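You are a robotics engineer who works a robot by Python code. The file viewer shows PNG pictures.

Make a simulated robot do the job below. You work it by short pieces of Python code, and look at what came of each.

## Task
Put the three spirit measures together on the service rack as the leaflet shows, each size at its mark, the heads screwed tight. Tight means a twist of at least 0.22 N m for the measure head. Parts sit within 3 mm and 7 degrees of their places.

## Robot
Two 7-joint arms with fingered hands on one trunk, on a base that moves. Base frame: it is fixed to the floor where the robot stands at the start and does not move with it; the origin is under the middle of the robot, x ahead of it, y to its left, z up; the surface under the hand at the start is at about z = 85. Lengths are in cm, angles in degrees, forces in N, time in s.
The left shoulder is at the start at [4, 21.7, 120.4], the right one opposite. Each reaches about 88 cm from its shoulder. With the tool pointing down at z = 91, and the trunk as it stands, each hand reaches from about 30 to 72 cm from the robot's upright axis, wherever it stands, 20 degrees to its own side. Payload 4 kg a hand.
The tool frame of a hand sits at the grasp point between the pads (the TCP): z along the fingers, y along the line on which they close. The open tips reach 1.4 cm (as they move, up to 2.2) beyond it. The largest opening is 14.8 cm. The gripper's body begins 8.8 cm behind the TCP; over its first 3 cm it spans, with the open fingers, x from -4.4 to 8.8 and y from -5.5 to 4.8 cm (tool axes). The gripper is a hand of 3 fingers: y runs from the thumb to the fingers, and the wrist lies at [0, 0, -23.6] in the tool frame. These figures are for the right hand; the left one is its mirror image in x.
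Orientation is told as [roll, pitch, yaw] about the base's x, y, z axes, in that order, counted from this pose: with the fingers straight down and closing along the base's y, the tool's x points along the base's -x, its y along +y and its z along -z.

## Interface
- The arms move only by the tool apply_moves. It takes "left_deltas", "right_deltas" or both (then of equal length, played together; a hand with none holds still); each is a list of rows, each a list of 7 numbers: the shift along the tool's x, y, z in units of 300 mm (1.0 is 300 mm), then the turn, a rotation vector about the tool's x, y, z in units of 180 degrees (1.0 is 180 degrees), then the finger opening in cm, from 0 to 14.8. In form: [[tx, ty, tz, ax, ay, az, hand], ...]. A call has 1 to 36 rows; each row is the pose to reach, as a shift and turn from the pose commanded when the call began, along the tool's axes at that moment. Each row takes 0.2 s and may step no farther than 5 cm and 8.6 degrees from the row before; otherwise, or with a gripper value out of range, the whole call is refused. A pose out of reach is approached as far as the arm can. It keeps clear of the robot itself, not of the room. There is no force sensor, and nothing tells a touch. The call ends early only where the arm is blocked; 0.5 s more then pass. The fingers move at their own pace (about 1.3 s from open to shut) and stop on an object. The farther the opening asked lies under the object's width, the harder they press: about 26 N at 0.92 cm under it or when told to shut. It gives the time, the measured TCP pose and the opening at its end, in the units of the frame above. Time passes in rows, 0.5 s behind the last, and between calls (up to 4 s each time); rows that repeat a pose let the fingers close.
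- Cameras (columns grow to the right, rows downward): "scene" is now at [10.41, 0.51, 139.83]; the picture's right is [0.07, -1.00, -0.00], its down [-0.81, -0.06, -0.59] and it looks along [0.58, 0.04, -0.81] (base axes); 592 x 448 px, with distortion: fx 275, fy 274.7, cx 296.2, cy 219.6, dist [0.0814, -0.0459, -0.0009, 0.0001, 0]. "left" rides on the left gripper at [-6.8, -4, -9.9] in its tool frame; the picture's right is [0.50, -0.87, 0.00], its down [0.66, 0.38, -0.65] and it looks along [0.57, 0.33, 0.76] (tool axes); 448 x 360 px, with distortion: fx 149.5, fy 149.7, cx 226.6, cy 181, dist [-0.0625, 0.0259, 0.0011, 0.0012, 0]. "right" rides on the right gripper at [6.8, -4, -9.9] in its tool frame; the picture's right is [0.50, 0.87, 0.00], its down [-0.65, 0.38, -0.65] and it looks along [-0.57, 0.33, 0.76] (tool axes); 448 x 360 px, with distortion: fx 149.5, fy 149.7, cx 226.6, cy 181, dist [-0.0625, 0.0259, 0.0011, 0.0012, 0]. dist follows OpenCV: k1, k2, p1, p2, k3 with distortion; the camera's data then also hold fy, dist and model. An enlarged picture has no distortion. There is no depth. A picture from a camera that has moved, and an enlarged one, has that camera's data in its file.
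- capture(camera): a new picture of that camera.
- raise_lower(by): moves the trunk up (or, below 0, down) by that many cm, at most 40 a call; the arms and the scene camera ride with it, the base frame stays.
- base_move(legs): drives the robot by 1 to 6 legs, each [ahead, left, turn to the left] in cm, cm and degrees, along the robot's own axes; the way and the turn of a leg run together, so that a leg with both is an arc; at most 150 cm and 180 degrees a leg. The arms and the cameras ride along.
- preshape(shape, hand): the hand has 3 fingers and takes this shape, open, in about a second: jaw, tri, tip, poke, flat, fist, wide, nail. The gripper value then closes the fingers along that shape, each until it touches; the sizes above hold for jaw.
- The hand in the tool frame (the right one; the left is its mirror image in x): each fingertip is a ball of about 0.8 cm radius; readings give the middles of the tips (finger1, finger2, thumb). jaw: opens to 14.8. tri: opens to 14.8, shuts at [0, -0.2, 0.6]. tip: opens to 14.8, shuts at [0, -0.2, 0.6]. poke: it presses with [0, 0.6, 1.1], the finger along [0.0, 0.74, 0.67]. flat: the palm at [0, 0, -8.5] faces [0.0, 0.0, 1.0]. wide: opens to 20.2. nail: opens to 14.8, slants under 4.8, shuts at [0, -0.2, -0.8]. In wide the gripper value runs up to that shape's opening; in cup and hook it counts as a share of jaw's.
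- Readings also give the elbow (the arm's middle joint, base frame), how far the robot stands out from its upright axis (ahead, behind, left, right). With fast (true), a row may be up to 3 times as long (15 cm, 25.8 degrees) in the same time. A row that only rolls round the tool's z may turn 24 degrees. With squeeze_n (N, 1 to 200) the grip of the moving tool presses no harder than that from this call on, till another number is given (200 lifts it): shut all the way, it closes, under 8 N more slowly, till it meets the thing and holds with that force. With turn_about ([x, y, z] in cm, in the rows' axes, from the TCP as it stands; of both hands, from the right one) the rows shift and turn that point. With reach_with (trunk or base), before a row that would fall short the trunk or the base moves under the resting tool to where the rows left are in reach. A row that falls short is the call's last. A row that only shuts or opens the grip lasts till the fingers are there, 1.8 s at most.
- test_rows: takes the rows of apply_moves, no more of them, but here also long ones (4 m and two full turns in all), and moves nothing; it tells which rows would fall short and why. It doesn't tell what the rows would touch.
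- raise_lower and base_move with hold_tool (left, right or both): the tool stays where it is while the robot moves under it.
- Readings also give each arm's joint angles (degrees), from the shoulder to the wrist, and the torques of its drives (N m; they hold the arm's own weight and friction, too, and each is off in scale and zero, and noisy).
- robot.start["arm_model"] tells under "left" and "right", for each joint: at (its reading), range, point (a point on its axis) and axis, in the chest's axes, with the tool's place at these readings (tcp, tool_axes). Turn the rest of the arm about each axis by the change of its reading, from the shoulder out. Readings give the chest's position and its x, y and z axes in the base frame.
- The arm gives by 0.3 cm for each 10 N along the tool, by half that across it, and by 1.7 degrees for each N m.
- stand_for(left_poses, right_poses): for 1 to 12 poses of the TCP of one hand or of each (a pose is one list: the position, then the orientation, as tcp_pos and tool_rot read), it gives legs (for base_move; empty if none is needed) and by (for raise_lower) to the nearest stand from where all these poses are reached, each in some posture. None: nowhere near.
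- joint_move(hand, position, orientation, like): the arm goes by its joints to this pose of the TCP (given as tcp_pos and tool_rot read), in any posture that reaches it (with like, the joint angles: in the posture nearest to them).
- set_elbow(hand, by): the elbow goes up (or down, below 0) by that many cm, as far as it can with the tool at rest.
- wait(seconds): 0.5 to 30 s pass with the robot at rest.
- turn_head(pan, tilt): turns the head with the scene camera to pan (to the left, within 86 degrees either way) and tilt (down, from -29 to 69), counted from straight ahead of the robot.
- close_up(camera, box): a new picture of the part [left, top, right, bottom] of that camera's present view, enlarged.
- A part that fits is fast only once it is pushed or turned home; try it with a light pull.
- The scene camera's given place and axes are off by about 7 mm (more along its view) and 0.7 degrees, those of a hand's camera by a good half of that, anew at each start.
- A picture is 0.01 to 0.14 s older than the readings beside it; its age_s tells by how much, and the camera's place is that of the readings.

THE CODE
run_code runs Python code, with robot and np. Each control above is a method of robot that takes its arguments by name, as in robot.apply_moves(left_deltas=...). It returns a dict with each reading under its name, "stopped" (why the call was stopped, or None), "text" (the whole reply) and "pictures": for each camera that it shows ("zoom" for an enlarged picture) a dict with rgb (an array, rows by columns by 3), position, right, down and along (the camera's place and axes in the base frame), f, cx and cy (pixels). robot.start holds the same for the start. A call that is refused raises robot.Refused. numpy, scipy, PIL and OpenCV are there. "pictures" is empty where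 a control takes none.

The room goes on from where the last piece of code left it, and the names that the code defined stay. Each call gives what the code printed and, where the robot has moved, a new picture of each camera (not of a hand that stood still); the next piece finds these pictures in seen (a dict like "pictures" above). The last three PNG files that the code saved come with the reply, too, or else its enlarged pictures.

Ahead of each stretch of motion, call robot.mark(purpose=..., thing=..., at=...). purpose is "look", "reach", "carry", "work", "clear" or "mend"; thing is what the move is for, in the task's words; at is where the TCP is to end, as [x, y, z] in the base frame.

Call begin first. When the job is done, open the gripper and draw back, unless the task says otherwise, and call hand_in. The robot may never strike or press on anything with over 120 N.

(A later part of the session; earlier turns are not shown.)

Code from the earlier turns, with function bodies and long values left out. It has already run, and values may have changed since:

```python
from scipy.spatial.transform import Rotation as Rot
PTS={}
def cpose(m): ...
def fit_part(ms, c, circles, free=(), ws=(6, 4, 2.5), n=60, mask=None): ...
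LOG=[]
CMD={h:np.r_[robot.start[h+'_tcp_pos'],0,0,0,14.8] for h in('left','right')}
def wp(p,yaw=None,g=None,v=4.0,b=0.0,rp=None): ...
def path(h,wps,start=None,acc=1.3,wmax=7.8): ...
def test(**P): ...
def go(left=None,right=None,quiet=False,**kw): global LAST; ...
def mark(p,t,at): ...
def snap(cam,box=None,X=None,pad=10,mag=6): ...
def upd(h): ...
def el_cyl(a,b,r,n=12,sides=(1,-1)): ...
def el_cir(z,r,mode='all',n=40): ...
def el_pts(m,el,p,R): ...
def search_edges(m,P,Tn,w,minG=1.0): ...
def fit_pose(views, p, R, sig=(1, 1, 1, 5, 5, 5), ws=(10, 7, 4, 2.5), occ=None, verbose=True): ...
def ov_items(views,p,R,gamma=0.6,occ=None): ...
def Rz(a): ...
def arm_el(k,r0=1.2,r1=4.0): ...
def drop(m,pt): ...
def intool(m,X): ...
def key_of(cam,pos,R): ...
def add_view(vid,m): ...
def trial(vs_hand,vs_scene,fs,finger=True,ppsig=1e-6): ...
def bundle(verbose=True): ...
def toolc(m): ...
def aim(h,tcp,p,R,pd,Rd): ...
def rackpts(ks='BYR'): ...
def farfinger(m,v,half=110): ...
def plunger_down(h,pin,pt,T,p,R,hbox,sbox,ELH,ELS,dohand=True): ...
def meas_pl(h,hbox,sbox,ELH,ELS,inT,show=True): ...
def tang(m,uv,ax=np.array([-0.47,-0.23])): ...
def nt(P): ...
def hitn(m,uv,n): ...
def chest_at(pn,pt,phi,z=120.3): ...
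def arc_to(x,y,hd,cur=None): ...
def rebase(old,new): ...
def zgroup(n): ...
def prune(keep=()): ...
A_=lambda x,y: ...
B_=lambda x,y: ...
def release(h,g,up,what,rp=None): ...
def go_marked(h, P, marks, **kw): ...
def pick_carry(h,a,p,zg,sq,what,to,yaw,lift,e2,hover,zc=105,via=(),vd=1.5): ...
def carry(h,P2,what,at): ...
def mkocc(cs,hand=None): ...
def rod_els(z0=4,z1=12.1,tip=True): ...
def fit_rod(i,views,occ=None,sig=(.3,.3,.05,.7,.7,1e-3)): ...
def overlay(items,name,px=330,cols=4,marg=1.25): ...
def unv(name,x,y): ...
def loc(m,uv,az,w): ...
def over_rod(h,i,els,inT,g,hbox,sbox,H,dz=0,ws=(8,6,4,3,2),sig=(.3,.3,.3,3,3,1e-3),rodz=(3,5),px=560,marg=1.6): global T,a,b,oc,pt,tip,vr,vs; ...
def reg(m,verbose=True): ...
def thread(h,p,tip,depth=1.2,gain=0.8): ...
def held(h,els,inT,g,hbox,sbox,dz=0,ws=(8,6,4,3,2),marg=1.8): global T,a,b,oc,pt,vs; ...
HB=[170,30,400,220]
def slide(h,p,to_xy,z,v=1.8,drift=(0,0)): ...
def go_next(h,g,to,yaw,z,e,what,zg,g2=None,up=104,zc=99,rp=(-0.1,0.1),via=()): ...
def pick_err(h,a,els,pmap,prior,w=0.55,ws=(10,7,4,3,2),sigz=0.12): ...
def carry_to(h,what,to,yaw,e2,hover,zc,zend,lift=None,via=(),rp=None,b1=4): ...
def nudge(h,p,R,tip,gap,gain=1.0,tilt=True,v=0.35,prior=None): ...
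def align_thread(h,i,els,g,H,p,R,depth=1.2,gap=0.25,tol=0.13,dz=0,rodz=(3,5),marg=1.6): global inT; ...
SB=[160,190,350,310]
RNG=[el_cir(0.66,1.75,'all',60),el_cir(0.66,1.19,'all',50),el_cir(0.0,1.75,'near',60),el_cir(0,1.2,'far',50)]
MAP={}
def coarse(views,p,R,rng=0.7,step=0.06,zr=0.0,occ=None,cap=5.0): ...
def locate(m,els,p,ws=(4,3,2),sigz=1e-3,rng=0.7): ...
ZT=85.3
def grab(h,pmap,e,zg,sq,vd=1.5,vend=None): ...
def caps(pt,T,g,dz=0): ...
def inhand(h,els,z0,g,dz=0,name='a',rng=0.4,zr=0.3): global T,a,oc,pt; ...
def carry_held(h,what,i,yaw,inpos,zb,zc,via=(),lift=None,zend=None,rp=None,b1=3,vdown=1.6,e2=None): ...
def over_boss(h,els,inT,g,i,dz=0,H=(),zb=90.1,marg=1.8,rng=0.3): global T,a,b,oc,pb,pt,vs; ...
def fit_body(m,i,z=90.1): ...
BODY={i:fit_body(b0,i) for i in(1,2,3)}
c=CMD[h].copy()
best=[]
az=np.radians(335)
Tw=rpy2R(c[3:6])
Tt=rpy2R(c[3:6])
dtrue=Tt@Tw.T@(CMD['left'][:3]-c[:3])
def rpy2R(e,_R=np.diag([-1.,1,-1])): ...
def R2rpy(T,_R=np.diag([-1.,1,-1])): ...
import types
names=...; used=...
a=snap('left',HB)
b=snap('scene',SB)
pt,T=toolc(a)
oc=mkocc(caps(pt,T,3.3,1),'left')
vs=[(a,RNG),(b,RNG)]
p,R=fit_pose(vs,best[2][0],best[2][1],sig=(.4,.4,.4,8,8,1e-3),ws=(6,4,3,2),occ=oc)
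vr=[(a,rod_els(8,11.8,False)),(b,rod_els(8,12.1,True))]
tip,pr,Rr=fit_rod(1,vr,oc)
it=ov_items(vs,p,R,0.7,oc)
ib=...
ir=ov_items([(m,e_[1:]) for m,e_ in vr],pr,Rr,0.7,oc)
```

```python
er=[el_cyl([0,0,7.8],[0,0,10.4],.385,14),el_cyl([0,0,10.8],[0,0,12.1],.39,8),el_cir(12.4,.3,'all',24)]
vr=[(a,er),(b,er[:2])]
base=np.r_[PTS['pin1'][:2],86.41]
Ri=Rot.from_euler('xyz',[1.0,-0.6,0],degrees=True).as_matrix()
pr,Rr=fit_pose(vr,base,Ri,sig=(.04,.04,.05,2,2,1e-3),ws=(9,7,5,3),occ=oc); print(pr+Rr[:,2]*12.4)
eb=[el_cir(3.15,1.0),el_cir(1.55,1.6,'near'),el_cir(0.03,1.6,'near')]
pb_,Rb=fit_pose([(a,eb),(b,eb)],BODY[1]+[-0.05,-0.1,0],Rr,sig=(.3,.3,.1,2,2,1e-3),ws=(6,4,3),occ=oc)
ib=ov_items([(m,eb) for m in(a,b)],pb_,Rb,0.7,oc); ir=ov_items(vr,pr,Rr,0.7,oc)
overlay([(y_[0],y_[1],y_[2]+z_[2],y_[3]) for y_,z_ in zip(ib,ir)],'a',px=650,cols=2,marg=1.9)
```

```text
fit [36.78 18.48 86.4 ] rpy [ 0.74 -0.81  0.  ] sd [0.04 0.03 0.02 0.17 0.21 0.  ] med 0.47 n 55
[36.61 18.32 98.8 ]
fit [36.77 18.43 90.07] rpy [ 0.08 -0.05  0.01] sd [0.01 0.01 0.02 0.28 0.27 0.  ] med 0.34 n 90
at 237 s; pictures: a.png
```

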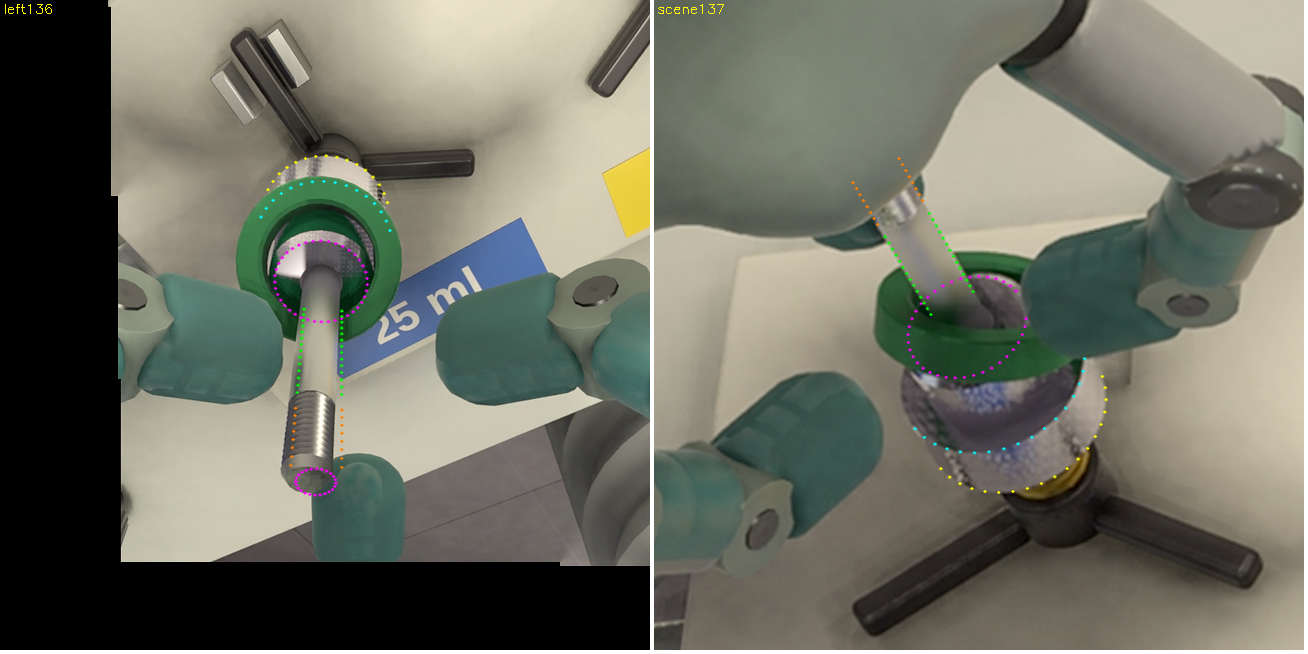

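```python
h='left'; BODY[1]=np.array([36.75,18.44,90.1]); PTS['t1']=np.array([36.70,18.42,98.85])
mark('mend','green seal ring on the 25 ml valve body',[36.75,18.45,91.85])
P1=path(h,[wp([36.85,18.38,94.6],g=4.65,v=0.7,b=0.3),wp([36.85,18.38,91.0],v=1.1)]); G=P1[-1:].copy(); G[0,6]=3.3
P2=path(h,[wp(G[0,:3]+[0,0,0.65],v=0.25)],start=G[-1])
PP=np.vstack([P1,G,P2]); print(PP); print(test(left=PP))
go(left=PP)
def ringfit(tilts=(0,15,30),z=92.6,g=3.3):
    global a,b,pt,T,oc,vs
    a=snap('left',HB); b=snap('scene',SB); reg(a); reg(b)
    pt,T=toolc(a); oc=mkocc(caps(pt,T,g,1),'left'); print(pt)
    vs=[(a,RNG),(b,RNG)]; best=[]
    for tilt in tilts:
        az=np.radians(338); Ri=Rot.from_rotvec(np.radians(tilt)*np.array([-np.sin(az),np.cos(az),0])).as_matrix()
        p0=coarse(vs,np.r_[BODY[1][:2],z],Ri,0.3,zr=0.7,occ=oc)
        p,R=fit_pose(vs,p0,Ri,sig=(.4,.4,.4,8,8,1e-3),ws=(6,4,3,2),occ=oc); best.append((p,R)); print(np.degrees(np.arccos(R[2,2])),np.degrees(np.arctan2(R[1,2],R[0,2])))
    return best
best=ringfit(); p,R=best[0]
it=ov_items(vs,p,R,0.7,oc); ib=ov_items([(m,[el_cir(3.15,1.0),el_cir(1.55,1.6,'near')]) for m in(a,b)],BODY[1],np.eye(3),0.7,oc)
overlay([(x_[0],x_[1],x_[2]+y_[2],x_[3]) for x_,y_ in zip(it,ib)],'a',px=600,cols=2,marg=1.8)
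```

```text
[[36.18 18.1  94.92 -0.3  -0.25  5.    3.8 ]
 [36.74 18.33 94.62 -0.3  -0.25  5.    4.51]
 [36.85 18.38 93.67 -0.3  -0.25  5.    4.65]
 [36.85 18.38 92.62 -0.3  -0.25  5.    4.65]
 [36.85 18.38 91.58 -0.3  -0.25  5.    4.65]
 [36.85 18.38 91.   -0.3  -0.25  5.    4.65]
 [36.85 18.38 91.   -0.3  -0.25  5.    3.3 ]
 [36.85 18.38 91.21 -0.3  -0.25  5.    3.3 ]
 [36.85 18.38 91.44 -0.3  -0.25  5.    3.3 ]
 [36.85 18.38 91.65 -0.3  -0.25  5.    3.3 ]]
every row is in reach
left fingertips at the last pose, as now bent (base frame): [[38.7, 19.8, 92.6], [34.5, 19.4, 92.7], [36.9, 15.9, 92.6]]
left t=240.9 cmd [36.85 18.38 91.65 -0.3  -0.25  5.    3.3 ] | read [36.71 18.27 91.73] [0.0, 0.2, 4.7] gap 3.05
   q [89.7, 47.7, -100.5, 131.8, -127.5, 98.7, -29.0] tq [9.74, -0.28, 5.84, 1.21, 0.13, 0.08, -0.03] tips [[-1.88, 1.12, -0.92], [1.86, 1.0, -0.88], [-0.02, -2.37, -0.94]] elb [31.43, 45.49, 119.62]
left140 2 marks; shift [0.17 0.13 0.07] turn [ 0.02 -0.02  0.04] rms 0.57 []
scene141 12 marks; shift [ 0. -0. -0.] turn [-0. -0. -0.] rms 0.19 []
[36.92 18.47 91.99]
fit [36.81 18.47 93.19] rpy [-1.59  0.26 -0.  ] sd [0.01 0.01 0.01 0.46 0.38 0.  ] med 0.43 n 95
1.6072643794830566 80.78030515597075
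fit [36.62 18.52 93.03] rpy [ 1.69 15.25 -0.32] sd [0.01 0.01 0.01 0.5  0.39 0.  ] med 0.26 n 150
15.344107790521013 -6.719132449812702
fit [36.53 18.71 92.74] rpy [ 4.59 26.15 -0.44] sd [0.01 0.01 0.01 0.58 0.44 0.  ] med 0.53 n 107
26.519355985418667 -10.765206619680482
at 241 s; pictures: scene, left, a.png
```

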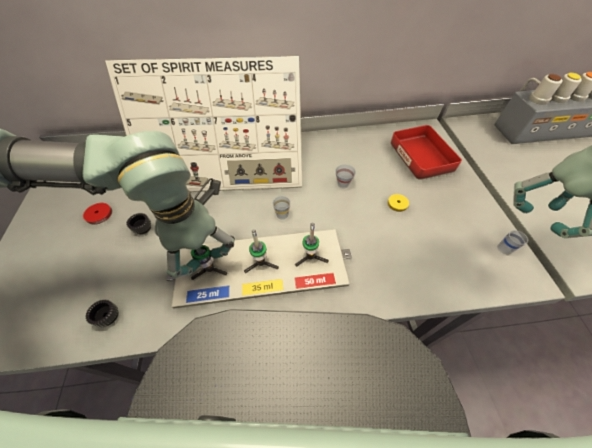

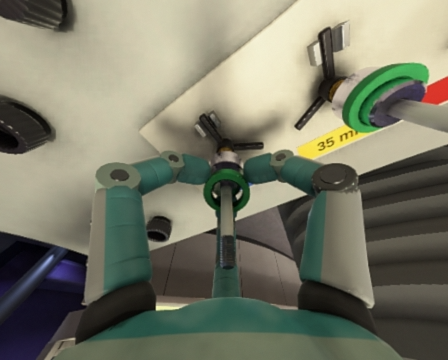

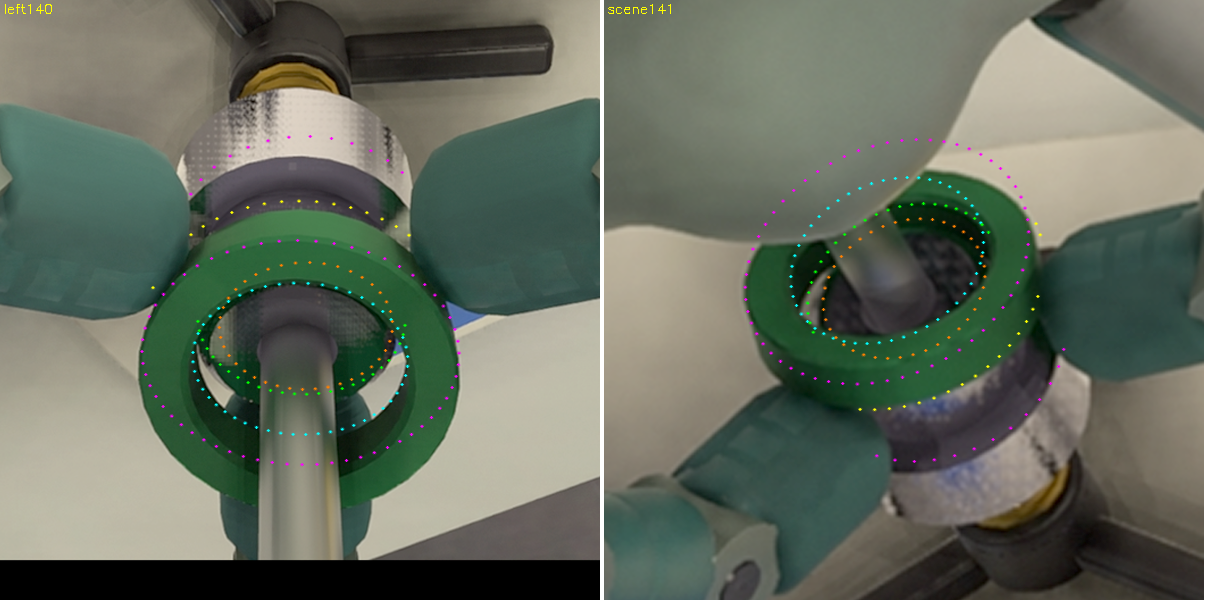

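```python
c=CMD[h].copy(); P1=path(h,[wp(c[:3]+[0.03,0.03,-0.55],v=0.25)]); G=np.vstack([P1[-1:]]*3); G[1,6]=3.8; G[2,6]=4.65
go(left=np.vstack([P1,G]))
best=ringfit((0,20),z=92.1,g=4.65); p,R=best[0]
it=ov_items(vs,p,R,0.7,oc); ib=ov_items([(m,[el_cir(3.15,1.0),el_cir(1.55,1.6,'near')]) for m in(a,b)],BODY[1],np.eye(3),0.7,oc)
overlay([(x_[0],x_[1],x_[2]+y_[2],x_[3]) for x_,y_ in zip(it,ib)],'a',px=600,cols=2,marg=1.8)
```

```text
left t=242.9 cmd [36.88 18.41 91.1  -0.3  -0.25  5.    4.65] | read [36.61 18.49 91.2 ] [0.1, 0.2, 4.7] gap 4.71
   q [89.1, 47.9, -100.9, 131.5, -128.2, 98.1, -29.1] tq [9.51, 0.01, 5.71, 1.22, -0.01, 0.04, -0.01] tips [[-2.75, 1.46, -0.72], [2.74, 1.5, -0.77], [-0.03, -3.1, -0.81]] elb [31.66, 45.66, 119.67]
left142 1 marks; shift [-0.02  0.04 -0.  ] turn [ 0.01  0.   -0.01] rms 0.01 []
scene133 12 marks; shift [0. 0. 0.] turn [ 0. -0. -0.] rms 0.17 []
[36.76 18.46 91.12]
fit [36.66 18.49 92.32] rpy [-2.33  2.55 -0.05] sd [0.01 0.01 0.01 0.56 0.44 0.  ] med 0.56 n 94
3.4482441703411033 42.382028925660315
fit [36.61 18.49 92.26] rpy [ 3.58 18.12 -0.05] sd [0.01 0.01 0.01 0.6  0.52 0.  ] med 0.52 n 99
18.456256075221038 -11.431998402023444
at 243 s; pictures: scene, left, a.png
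```

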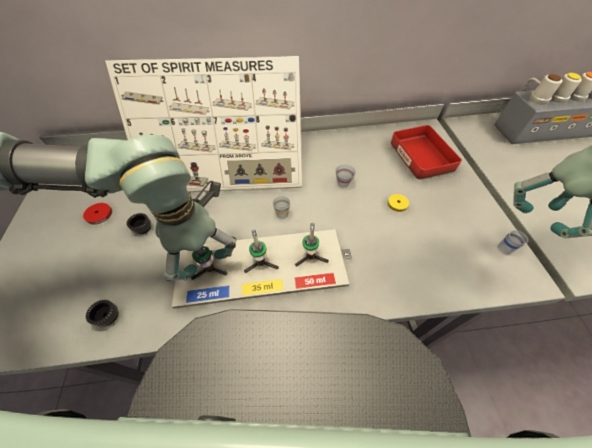

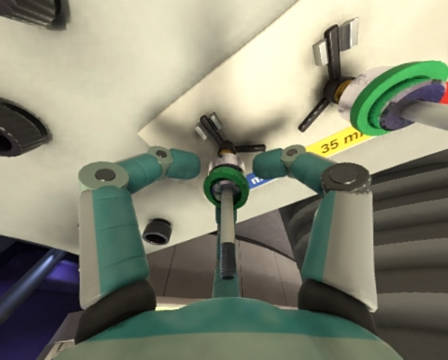

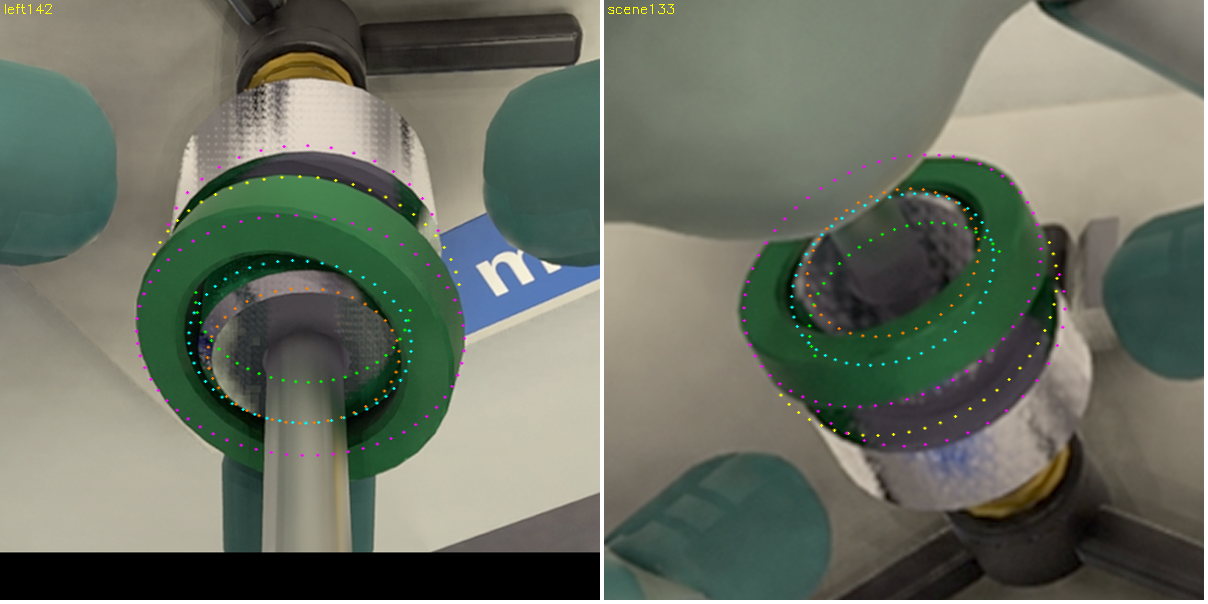

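```python
best=[]
for azd in (20,50,80):
    az=np.radians(azd); Ri=Rot.from_rotvec(np.radians(16)*np.array([-np.sin(az),np.cos(az),0])).as_matrix()
    p0=coarse(vs,np.r_[BODY[1][:2],92.3],Ri,0.3,zr=0.3,occ=oc)
    p,R=fit_pose(vs,p0,Ri,sig=(.4,.4,.4,8,8,1e-3),ws=(6,4,3,2),occ=oc); best.append((p,R)); print(np.degrees(np.arccos(R[2,2])),np.degrees(np.arctan2(R[1,2],R[0,2])))
p,R=best[1]
pb_,Rb=fit_pose([(a,eb),(b,eb)],BODY[1],np.eye(3),sig=(.3,.3,.1,1,1,1e-3),ws=(6,4,3),occ=oc)
it=ov_items(vs,p,R,0.7,oc); ib=ov_items([(m,eb) for m in(a,b)],pb_,Rb,0.7,oc)
overlay([(x_[0],x_[1],x_[2]+y_[2],x_[3]) for x_,y_ in zip(it,ib)],'a',px=600,cols=2,marg=1.5)
```

```text
fit [36.63 18.44 92.53] rpy [-12.18  16.06  -2.5 ] sd [0.01 0.   0.01 0.29 0.38 0.  ] med 0.42 n 167
20.05961470743992 35.46144030763337
fit [36.63 18.44 92.54] rpy [-12.01  15.95  -1.03] sd [0.01 0.   0.01 0.28 0.34 0.  ] med 0.44 n 180
19.875117575018916 36.729634080463164
fit [36.66 18.4  92.25] rpy [-15.85   4.62  -0.39] sd [0.01 0.01 0.01 0.34 0.36 0.  ] med 0.46 n 99
16.498338865181317 73.77077741635851
fit [36.65 18.46 90.09] rpy [0.38 0.36 0.  ] sd [0.01 0.01 0.01 0.24 0.24 0.  ] med 0.48 n 125
at 243 s; pictures: a.png
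```

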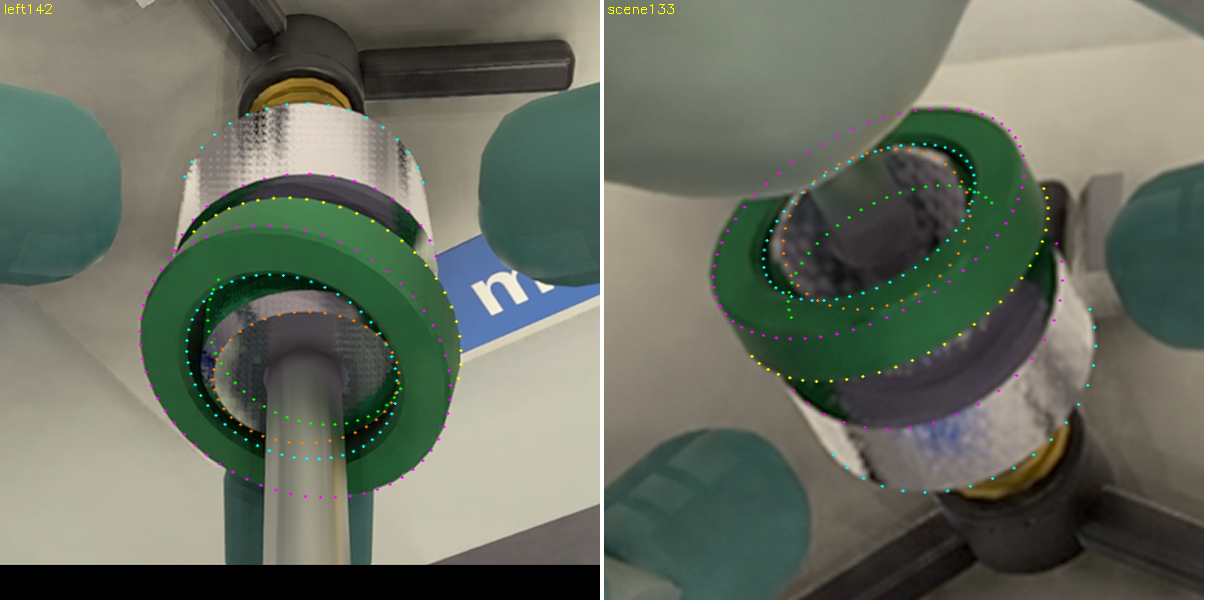

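```python
BODY[1]=np.array([36.66,18.46,90.1])
mark('mend','green seal ring on the 25 ml valve body',[36.66,18.46,93.1])
P1=path(h,[wp([36.83,18.40,94.1],yaw=66,v=1.5)]); G=P1[-1:].copy(); G[0,6]=1.7
P2=path(h,[wp([36.83,18.40,93.0],v=0.3)],start=G[-1])
PP=np.vstack([P1,G,P2]); tx=test(left=PP); print(tx,len(PP)); assert 'every row' in tx
go(left=PP)
best=ringfit((0,),z=92.0,g=1.7); p,R=best[0]
it=ov_items(vs,p,R,0.7,oc); ib=ov_items([(m,eb) for m in(a,b)],BODY[1],np.eye(3),0.7,oc)
overlay([(x_[0],x_[1],x_[2]+y_[2],x_[3]) for x_,y_ in zip(it,ib)],'a',px=600,cols=2,marg=1.8)
```

```text
every row is in reach
left fingertips at the last pose, as now bent (base frame): [[36.4, 21.5, 93.9], [34.2, 16.6, 93.9], [39.5, 17.2, 93.9]] 14
left t=247.4 cmd [36.83 18.4  93.   -0.3  -0.25 66.    1.7 ] | read [36.57 18.45 93.17] [0.1, -0.2, 66.0] gap 1.68
   q [83.3, 48.4, -89.2, 132.4, -131.7, 109.5, 26.4] tq [9.08, 0.9, 5.64, 1.32, -0.14, -0.02, 0.0] tips [[-1.36, 0.81, -0.87], [1.48, 0.78, -0.74], [-0.07, -1.61, -0.81]] elb [31.25, 45.58, 117.28]
left144 2 marks; shift [-0.04  0.07  0.  ] turn [ 0.01  0.01 -0.01] rms 0.18 []
scene133 12 marks; shift [0. 0. 0.] turn [ 0. -0. -0.] rms 0.22 []
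[36.73 18.53 93.09]
fit [36.61 18.41 91.68] rpy [ 0.69 -0.49 -0.  ] sd [0.02 0.02 0.04 0.78 0.55 0.  ] med 0.32 n 63
0.8428055111642913 -125.22663989491103
at 247 s; pictures: scene, left, a.png
```

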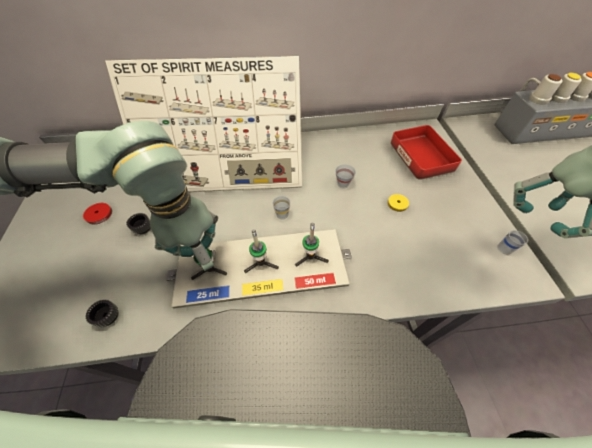

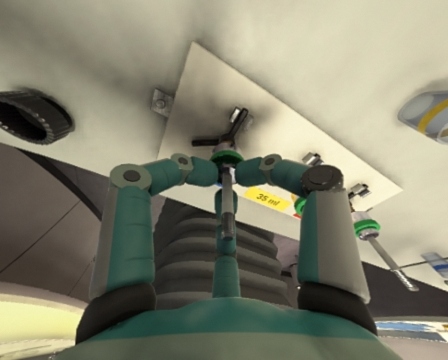

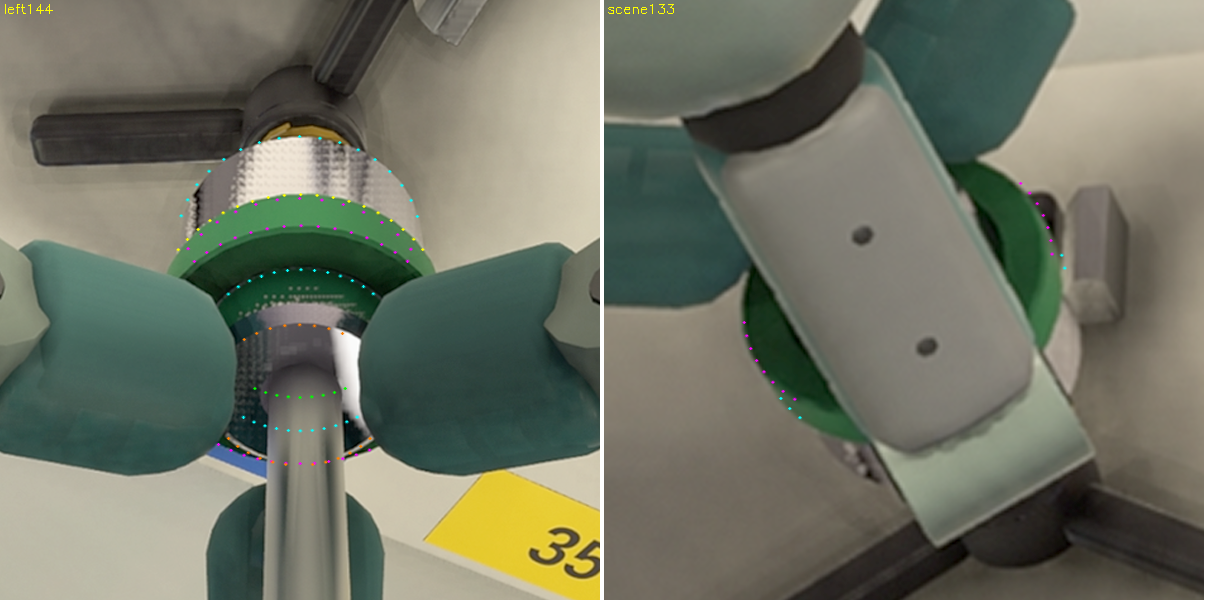

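```python
h='left'; c=CMD[h].copy()
P=path(h,[wp([c[0],c[1],102.3],g=3.5,v=3,b=2.0),wp([47,10,102.3],yaw=10,b=4),wp([52.2,3.5,97.5],yaw=-15)])
tx=test(left=P); print(tx,len(P)); assert 'every row' in tx
mark('reach','35 ml glass chamber (yellow band)',[52.1,3.5,88.8]); go(left=P)
r=robot.preshape(shape='jaw',hand='left'); LAST=r; CMD['left'][6]=14.8
_el_pts0=el_pts
def el_cone(z0,r0,z1,r1,n=10): return ('cone',z0,r0,z1,r1,n)
def el_pts(m,el,p,R):
    if el[0]!='cone': return _el_pts0(m,el,p,R)
    _,z0,r0,z1,r1,n=el; o=R.T@(cpose(m)[0]-p); k=(r1-r0)/(z1-z0); L=np.hypot(o[0],o[1]); a0=np.arctan2(o[1],o[0])
    cs=(r0+k*(o[2]-z0))/L; vis=abs(cs)<0.98; da=np.arccos(np.clip(cs,-0.98,0.98)); Ps=[];Ts=[]
    for sg in(1,-1):
        f=a0+sg*da; d=np.array([np.cos(f),np.sin(f),0]); z=np.linspace(z0,z1,n)
        Ps.append(p+(np.outer(r0+k*(z-z0),d)+np.outer(z,[0,0,1]))@R.T); t=R@(k*d+[0,0,1]); Ts.append(np.tile(t/np.linalg.norm(t),(n,1)))
    return np.vstack(Ps),np.vstack(Ts),np.full(2*n,vis)
b=snap('scene',[170,150,400,310]); reg(b); a=snap('left',[170,70,290,190]); a2=snap('right',[180,85,270,175]); b2=snap('scene',[490,215,540,265])
def GLM(rt,hh=4.75,rb=1.5): 
    k=(rt-rb)/hh
    return [el_cir(hh,rt,'all',60),el_cir(0.02,rb,'near',50),el_cone(0.4,rb+0.4*k,hh-0.5,rt-0.5*k,10)]
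GL={'B':GLM(1.85),'Y':GLM(2.18),'R':GLM(2.7)}
MAP['glY']=np.array([52.1,3.5,ZT]); MAP['glB']=np.array([42.4,-46.8,ZT]); MAP['glR']=np.array([62.5,-12.8,ZT])
it=[]
for m,k in((b,'Y'),(a,'Y'),(b,'R'),(b2,'B'),(a2,'B')):
    pp=locate(m,GL[k],MAP['gl'+k],rng=0.5); it+=ov_items([(m,GL[k])],pp,np.eye(3),0.9)
overlay(it,'a',px=450,cols=3,marg=1.4)
```

```text
every row is in reach
left fingertips at the last pose, as now bent (base frame): [[53.6, 3.9, 98.3], [50.9, 4.7, 98.3], [51.6, 2.0, 98.3]] 16
left t=251.1 cmd [ 52.2    3.5   97.5   -0.3   -0.25 -15.     3.5 ] | read [52.08  3.45 97.49] [-0.3, 0.3, -14.8] gap 3.42
   q [96.3, 18.3, -98.2, 88.1, -114.7, 100.8, -65.2] tq [12.97, -0.23, 6.84, 0.08, 0.01, -0.05, -0.08] tips [[-2.23, 1.29, -0.79], [2.2, 1.32, -0.76], [-0.05, -2.5, -0.76]] elb [39.85, 28.78, 123.99]
scene146 12 marks; shift [ 0. -0.  0.] turn [-0.01 -0.    0.01] rms 0.26 []
fit [52.03  3.46 85.3 ] rpy [-0. -0.  0.] sd [0.01 0.01 0.   0.   0.   0.  ] med 0.39 n 83
fit [52.13  3.4  85.3 ] rpy [ 0.  0. -0.] sd [0.01 0.01 0.   0.   0.   0.  ] med 0.33 n 65
fit [ 62.46 -12.84  85.3 ] rpy [-0.  0. -0.] sd [0.02 0.01 0.   0.   0.   0.  ] med 0.16 n 97
fit [ 42.17 -46.6   85.3 ] rpy [-0. -0. -0.] sd [0.02 0.01 0.   0.   0.   0.  ] med 0.35 n 60
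fit [ 42.39 -46.59  85.3 ] rpy [-0. -0. -0.] sd [0.01 0.01 0.   0.   0.   0.  ] med 0.44 n 41
at 252 s; pictures: scene, left, a.png
```

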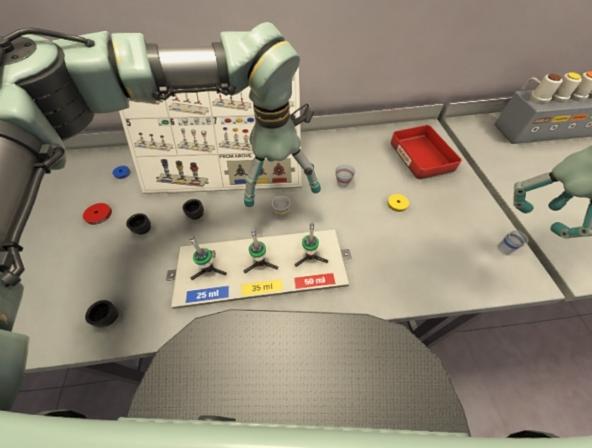

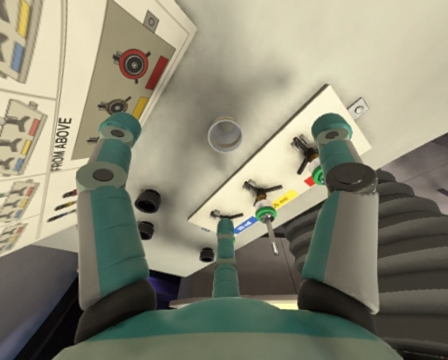

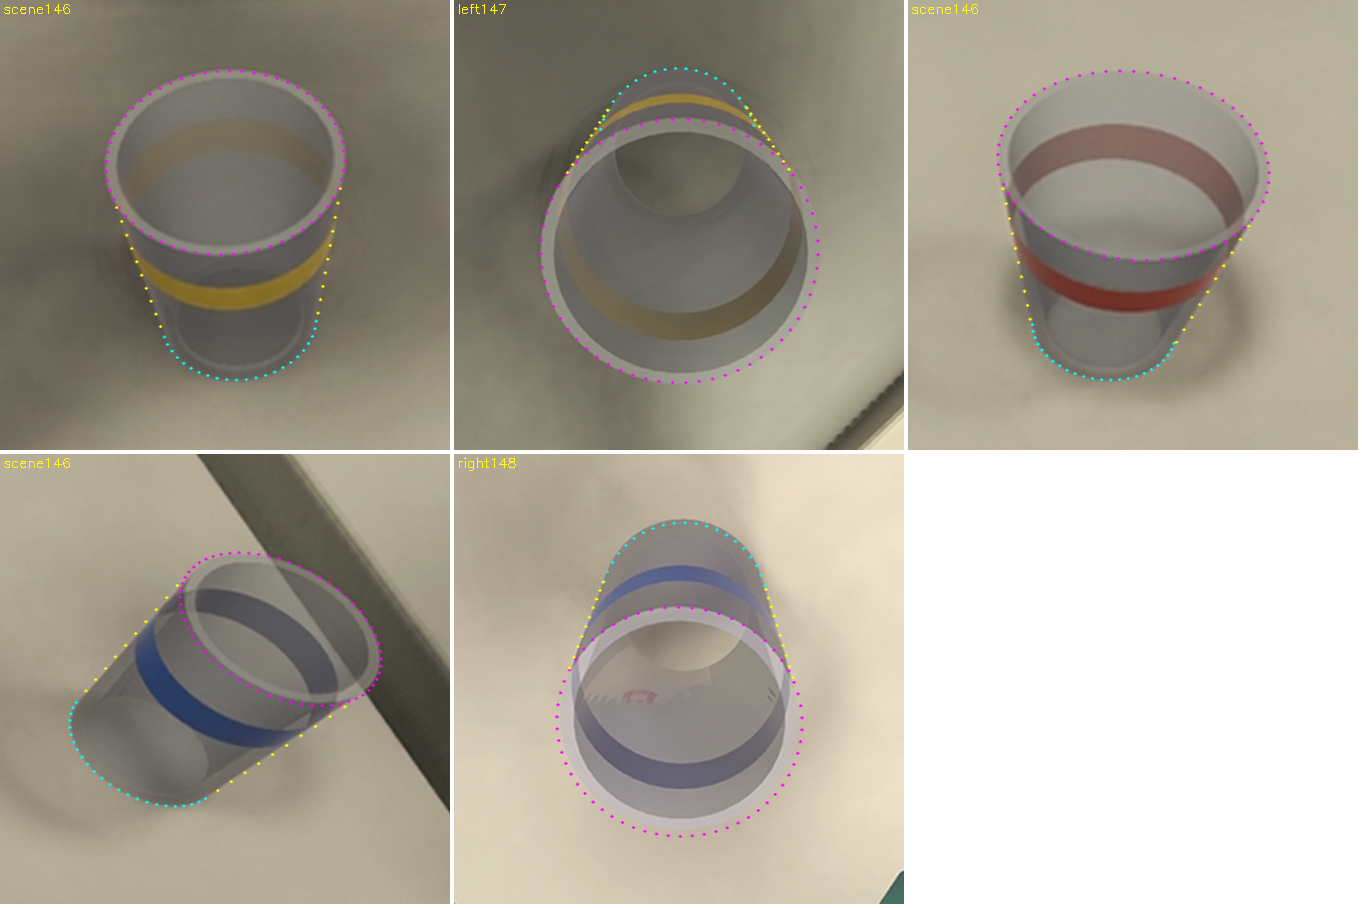

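```python
it=[]; GP={}
for ms,k,rt,c0 in (([b],'Y',2.18,[52.03,3.46]),([a],'Y',2.18,[52.13,3.4]),([b],'R',2.7,[62.46,-12.84]),([b2],'B',1.85,[42.17,-46.6]),([a2],'B',1.85,[42.39,-46.59])):
    kk=(rt-1.5)/4.75
    cs=[[rt,ZT+4.75,'all'],[rt-0.2,ZT+4.75,'all'],[1.5,ZT+0.02,'near'],[1.5+kk*3.25+0.02,ZT+3.25,'near'],[1.5+kk*2.65+0.02,ZT+2.65,'near'],[1.28,ZT+0.02,'far']]
    cc,cs2,q=fit_part(ms,c0,cs,free=[(0,0),(1,0),(3,1),(4,1),(5,0)],ws=(7,5,3,2)); print(k,ms[0]['cam'],cc,[(round(u[0],2),round(u[1]-ZT,2)) for u in cs2],q)
    els=[el_cir(u[1]-ZT,u[0],u[2]) for u in cs2]; it+=ov_items([(ms[0],els)],np.r_[cc,ZT],np.eye(3),0.9)
overlay(it,'a',px=450,cols=3,marg=1.2)
```

```text
Y scene [52.04  3.46] [(np.float64(2.2), 4.75), (np.float64(1.99), 4.75), (1.5, 0.02), (1.99, np.float64(3.5)), (1.9, np.float64(2.74)), (np.float64(1.2), 0.02)] (0.09, 217)
Y left [52.11  3.38] [(np.float64(2.2), 4.75), (np.float64(2.0), 4.75), (1.5, 0.02), (1.99, np.float64(3.4)), (1.9, np.float64(2.71)), (np.float64(1.22), 0.02)] (0.11, 203)
R scene [ 62.46 -12.84] [(np.float64(2.7), 4.75), (np.float64(2.5), 4.75), (1.5, 0.02), (2.34, np.float64(2.94)), (2.19, np.float64(2.77)), (np.float64(1.2), 0.02)] (0.13, 179)
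B scene [ 42.19 -46.64] [(np.float64(1.8), 4.75), (np.float64(1.8), 4.75), (1.5, 0.02), (1.76, np.float64(3.11)), (1.72, np.float64(2.81)), (np.float64(1.22), 0.02)] (0.15, 188)
B right [ 42.36 -46.65] [(np.float64(1.79), 4.75), (np.float64(1.59), 4.75), (1.5, 0.02), (1.76, np.float64(3.66)), (1.72, np.float64(2.9)), (np.float64(1.2), 0.02)] (0.15, 196)
at 252 s; pictures: a.png
```

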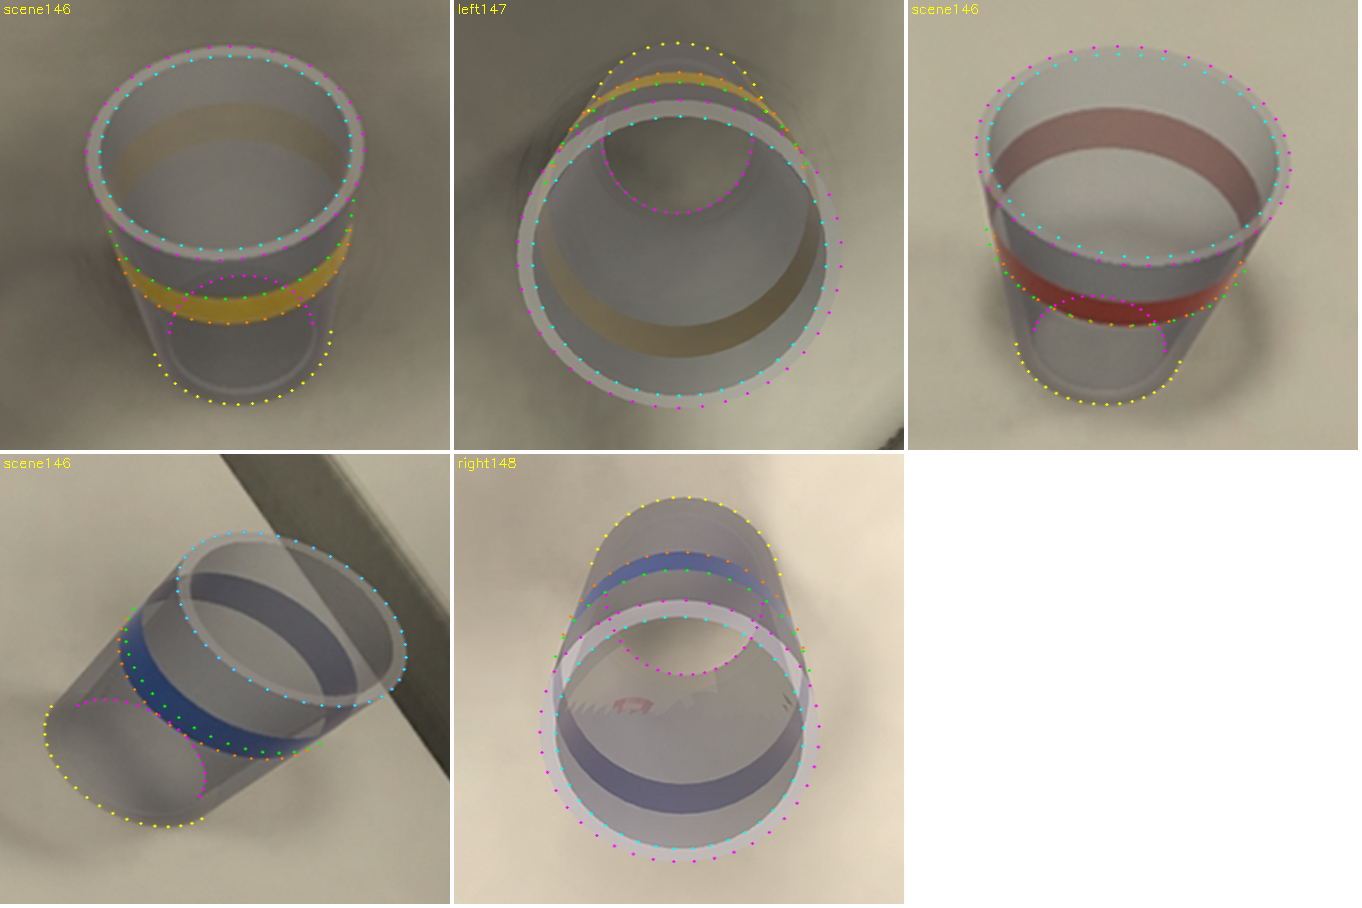

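```python
def GLM(rt,hh=4.75,rb=1.5):
    k=(rt-1.45)/hh
    return [el_cir(hh,rt,'all',60),el_cir(hh,rt-0.2,'all',50),el_cir(0.02,rb,'near',50),el_cir(0.02,1.2,'far',40),el_cir(2.75,1.47+k*2.75,'near',40),el_cone(1.3,1.45+1.3*k,hh-0.5,rt-0.5*k,8)]
GL={'B':GLM(1.8),'Y':GLM(2.2),'R':GLM(2.7)}
MAP['glY']=np.array([52.04,3.46,ZT]); MAP['glB']=np.array([42.22,-46.64,ZT]); MAP['glR']=np.array([62.46,-12.84,ZT])
h='left'; pm=MAP['glY']; ph,e=pick_err(h,a,GL['Y'],pm,[-0.15,0,0.05])
P1=path(h,[wp(np.r_[pm[:2],92.0]-e,g=6.2,v=1.8,b=0.5),wp(np.r_[pm[:2],ZT+3.2]-e,v=1.4)]); G=P1[-1:].copy(); G[0,6]=0
tx=test(left=P1); assert 'every row' in tx,tx
go(left=np.vstack([P1,G]),squeeze_n=8); gp=LAST['left_finger_gap']
p,R=inhand('left',GL['Y'],3.2,gp)
```

```text
fit [52.11  3.38 85.3 ] rpy [-0.  0. -0.] sd [0.01 0.01 0.03 0.   0.   0.  ] med 0.13 n 147
apparent-map [ 0.07 -0.08 -0.  ] measured err [-0.12 -0.07 -0.04] used [-0.14 -0.04  0.  ]
left t=255.8 cmd [ 52.18   3.5   88.5   -0.3   -0.25 -15.     0.  ] | read [51.97  3.49 88.4 ] [-0.3, 0.2, -14.8] gap 3.69
   q [87.3, 17.5, -101.0, 86.5, -119.5, 92.9, -61.3] tq [13.1, 0.02, 6.81, 0.65, 0.04, 0.05, -0.02] tips [[-1.87, 1.08, 0.49], [2.06, 1.1, 0.51], [-0.06, -2.8, 0.56]] elb [39.89, 28.22, 118.42]
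fit [51.77  3.27 85.39] rpy [ 0.78 -0.32 -0.  ] sd [0.01 0.01 0.01 0.1  0.09 0.  ] med 0.24 n 148
in tool [ 0.19 -0.21  3.06]
at 256 s; pictures: scene, left, a.png
```

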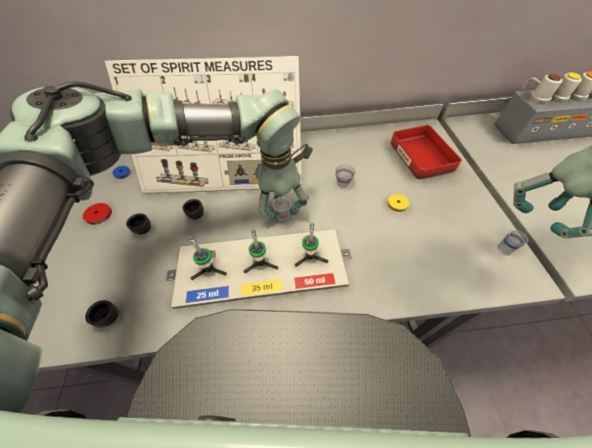

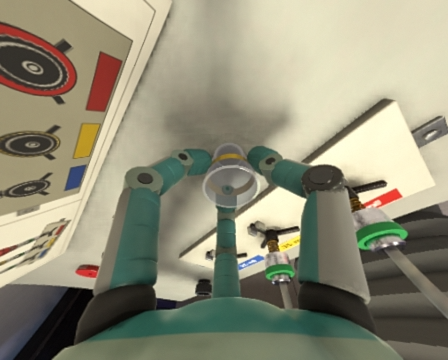

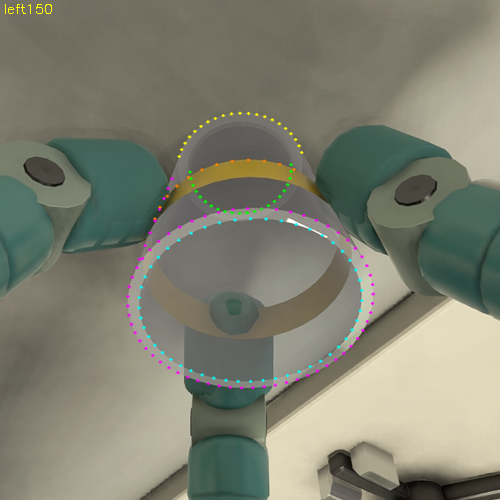

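```python
h='left'; inT=(T.T@(p-pt),T.T@R); c=CMD[h].copy(); e2=np.array([-0.12,0.04,0.1]); yaw=-15; rp=(-0.3,-0.1)
Tn=rpy2R([*rp,yaw]); tcp=np.r_[BODY[2][:2],93.95]-Tn@inT[0]-e2
W=[wp(c[:3]+[0,0,1.5],v=1.2),wp([c[0]-1,c[1],103.9],v=3,b=5),wp([tcp[0],tcp[1],103.9],yaw=yaw,rp=rp,b=1.2),wp(tcp,v=1.5)]
carry(h,path(h,W),'35 ml glass chamber onto its valve body',[tcp[0],tcp[1],95.4])
p,R=over_boss(h,GL['Y'],inT,LAST['left_finger_gap'],2,marg=1.4)
```

```text
left t=259.5 cmd [ 38.48   7.67  96.91  -0.3   -0.1  -15.     0.  ] | read [38.18  7.62 96.93] [-0.3, 0.3, -14.8] gap 3.69
   q [95.1, 29.5, -95.9, 123.9, -119.7, 101.7, -40.4] tq [10.64, -0.64, 6.02, 0.72, -0.12, -0.05, 0.05] tips [[-1.87, 1.08, 0.49], [1.94, 1.21, 0.55], [-0.06, -2.8, 0.56]] elb [37.8, 35.96, 123.31]
left151 5 marks; shift [-0.03  0.01 -0.09] turn [-0.02 -0.   -0.02] rms 0.19 []
scene152 12 marks; shift [ 0.  0. -0.] turn [ 0. -0. -0.] rms 0.22 []
fit [37.99  7.53 93.78] rpy [ 0.92 -0.46 -0.07] sd [0.01 0.01 0.01 0.1  0.09 0.  ] med 0.25 n 250
off body [-0.14 -0.02  3.68] in tool [ 0.17 -0.2   3.05] true-cmd [-0.26  0.02 -0.08]
at 260 s; pictures: scene, left, a.png
```

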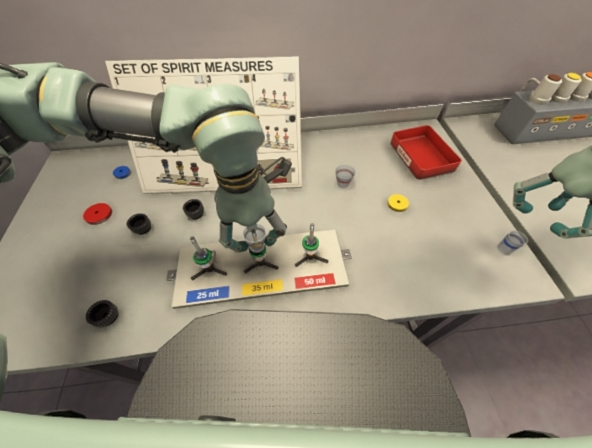

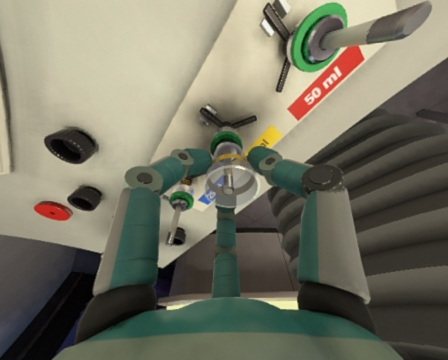

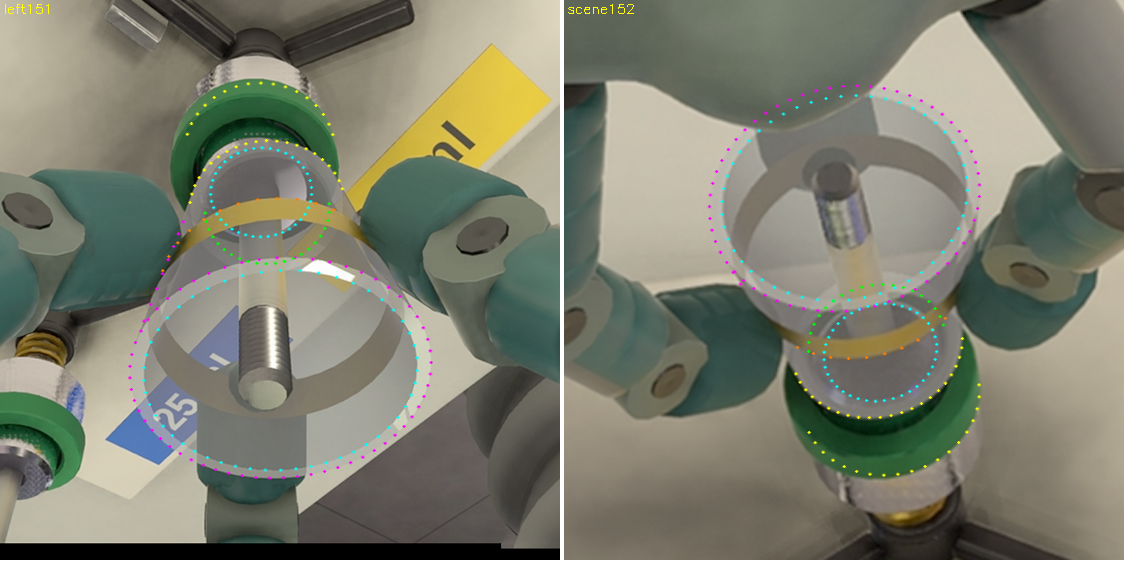

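```python
def seat(h,p,R,xy,z,zmid,v1=0.4,v2=0.45,gain=1.0):
    rv=np.cross(R[:,2],[0,0,1.]); dR=Rot.from_rotvec(rv).as_matrix()
    pos,e=aim(h,pt,p,R,np.r_[p[:2]+gain*(np.array(xy[:2])-p[:2]),zmid],dR@R)
    go(**{h:path(h,[wp(pos,yaw=e[2],rp=e[:2],v=v1,b=0.05),wp(pos+[0,0,z-zmid],v=v2)])})
inT=(T.T@(p-pt),T.T@R)
seat('left',p,R,BODY[2],92.36,93.5)
p,R=over_boss('left',GL['Y'],inT,LAST['left_finger_gap'],2,marg=1.5)
```

```text
left t=260.7 cmd [ 38.65   7.74  95.49  -1.31   0.11 -15.     0.  ] | read [38.47  7.78 95.71] [-1.0, 0.7, -14.8] gap 3.69
   q [93.6, 30.0, -96.6, 123.1, -120.4, 100.4, -41.2] tq [10.7, 0.22, 6.17, 0.73, -0.18, -0.08, -0.05] tips [[-1.87, 1.08, 0.49], [1.94, 1.21, 0.55], [-0.06, -2.8, 0.56]] elb [37.5, 36.21, 122.29]
left153 6 marks; shift [-0.06  0.05 -0.01] turn [-0.01  0.01  0.  ] rms 0.24 []
scene154 12 marks; shift [ 0. -0. -0.] turn [ 0. -0. -0.] rms 0.2 []
fit [38.23  7.61 92.61] rpy [ 0.44  0.31 -0.12] sd [0.01 0.01 0.01 0.1  0.1  0.  ] med 0.32 n 234
off body [0.11 0.07 2.51] in tool [ 0.18 -0.2   3.06] true-cmd [-0.14  0.06  0.17]
at 261 s; pictures: scene, left, a.png
```

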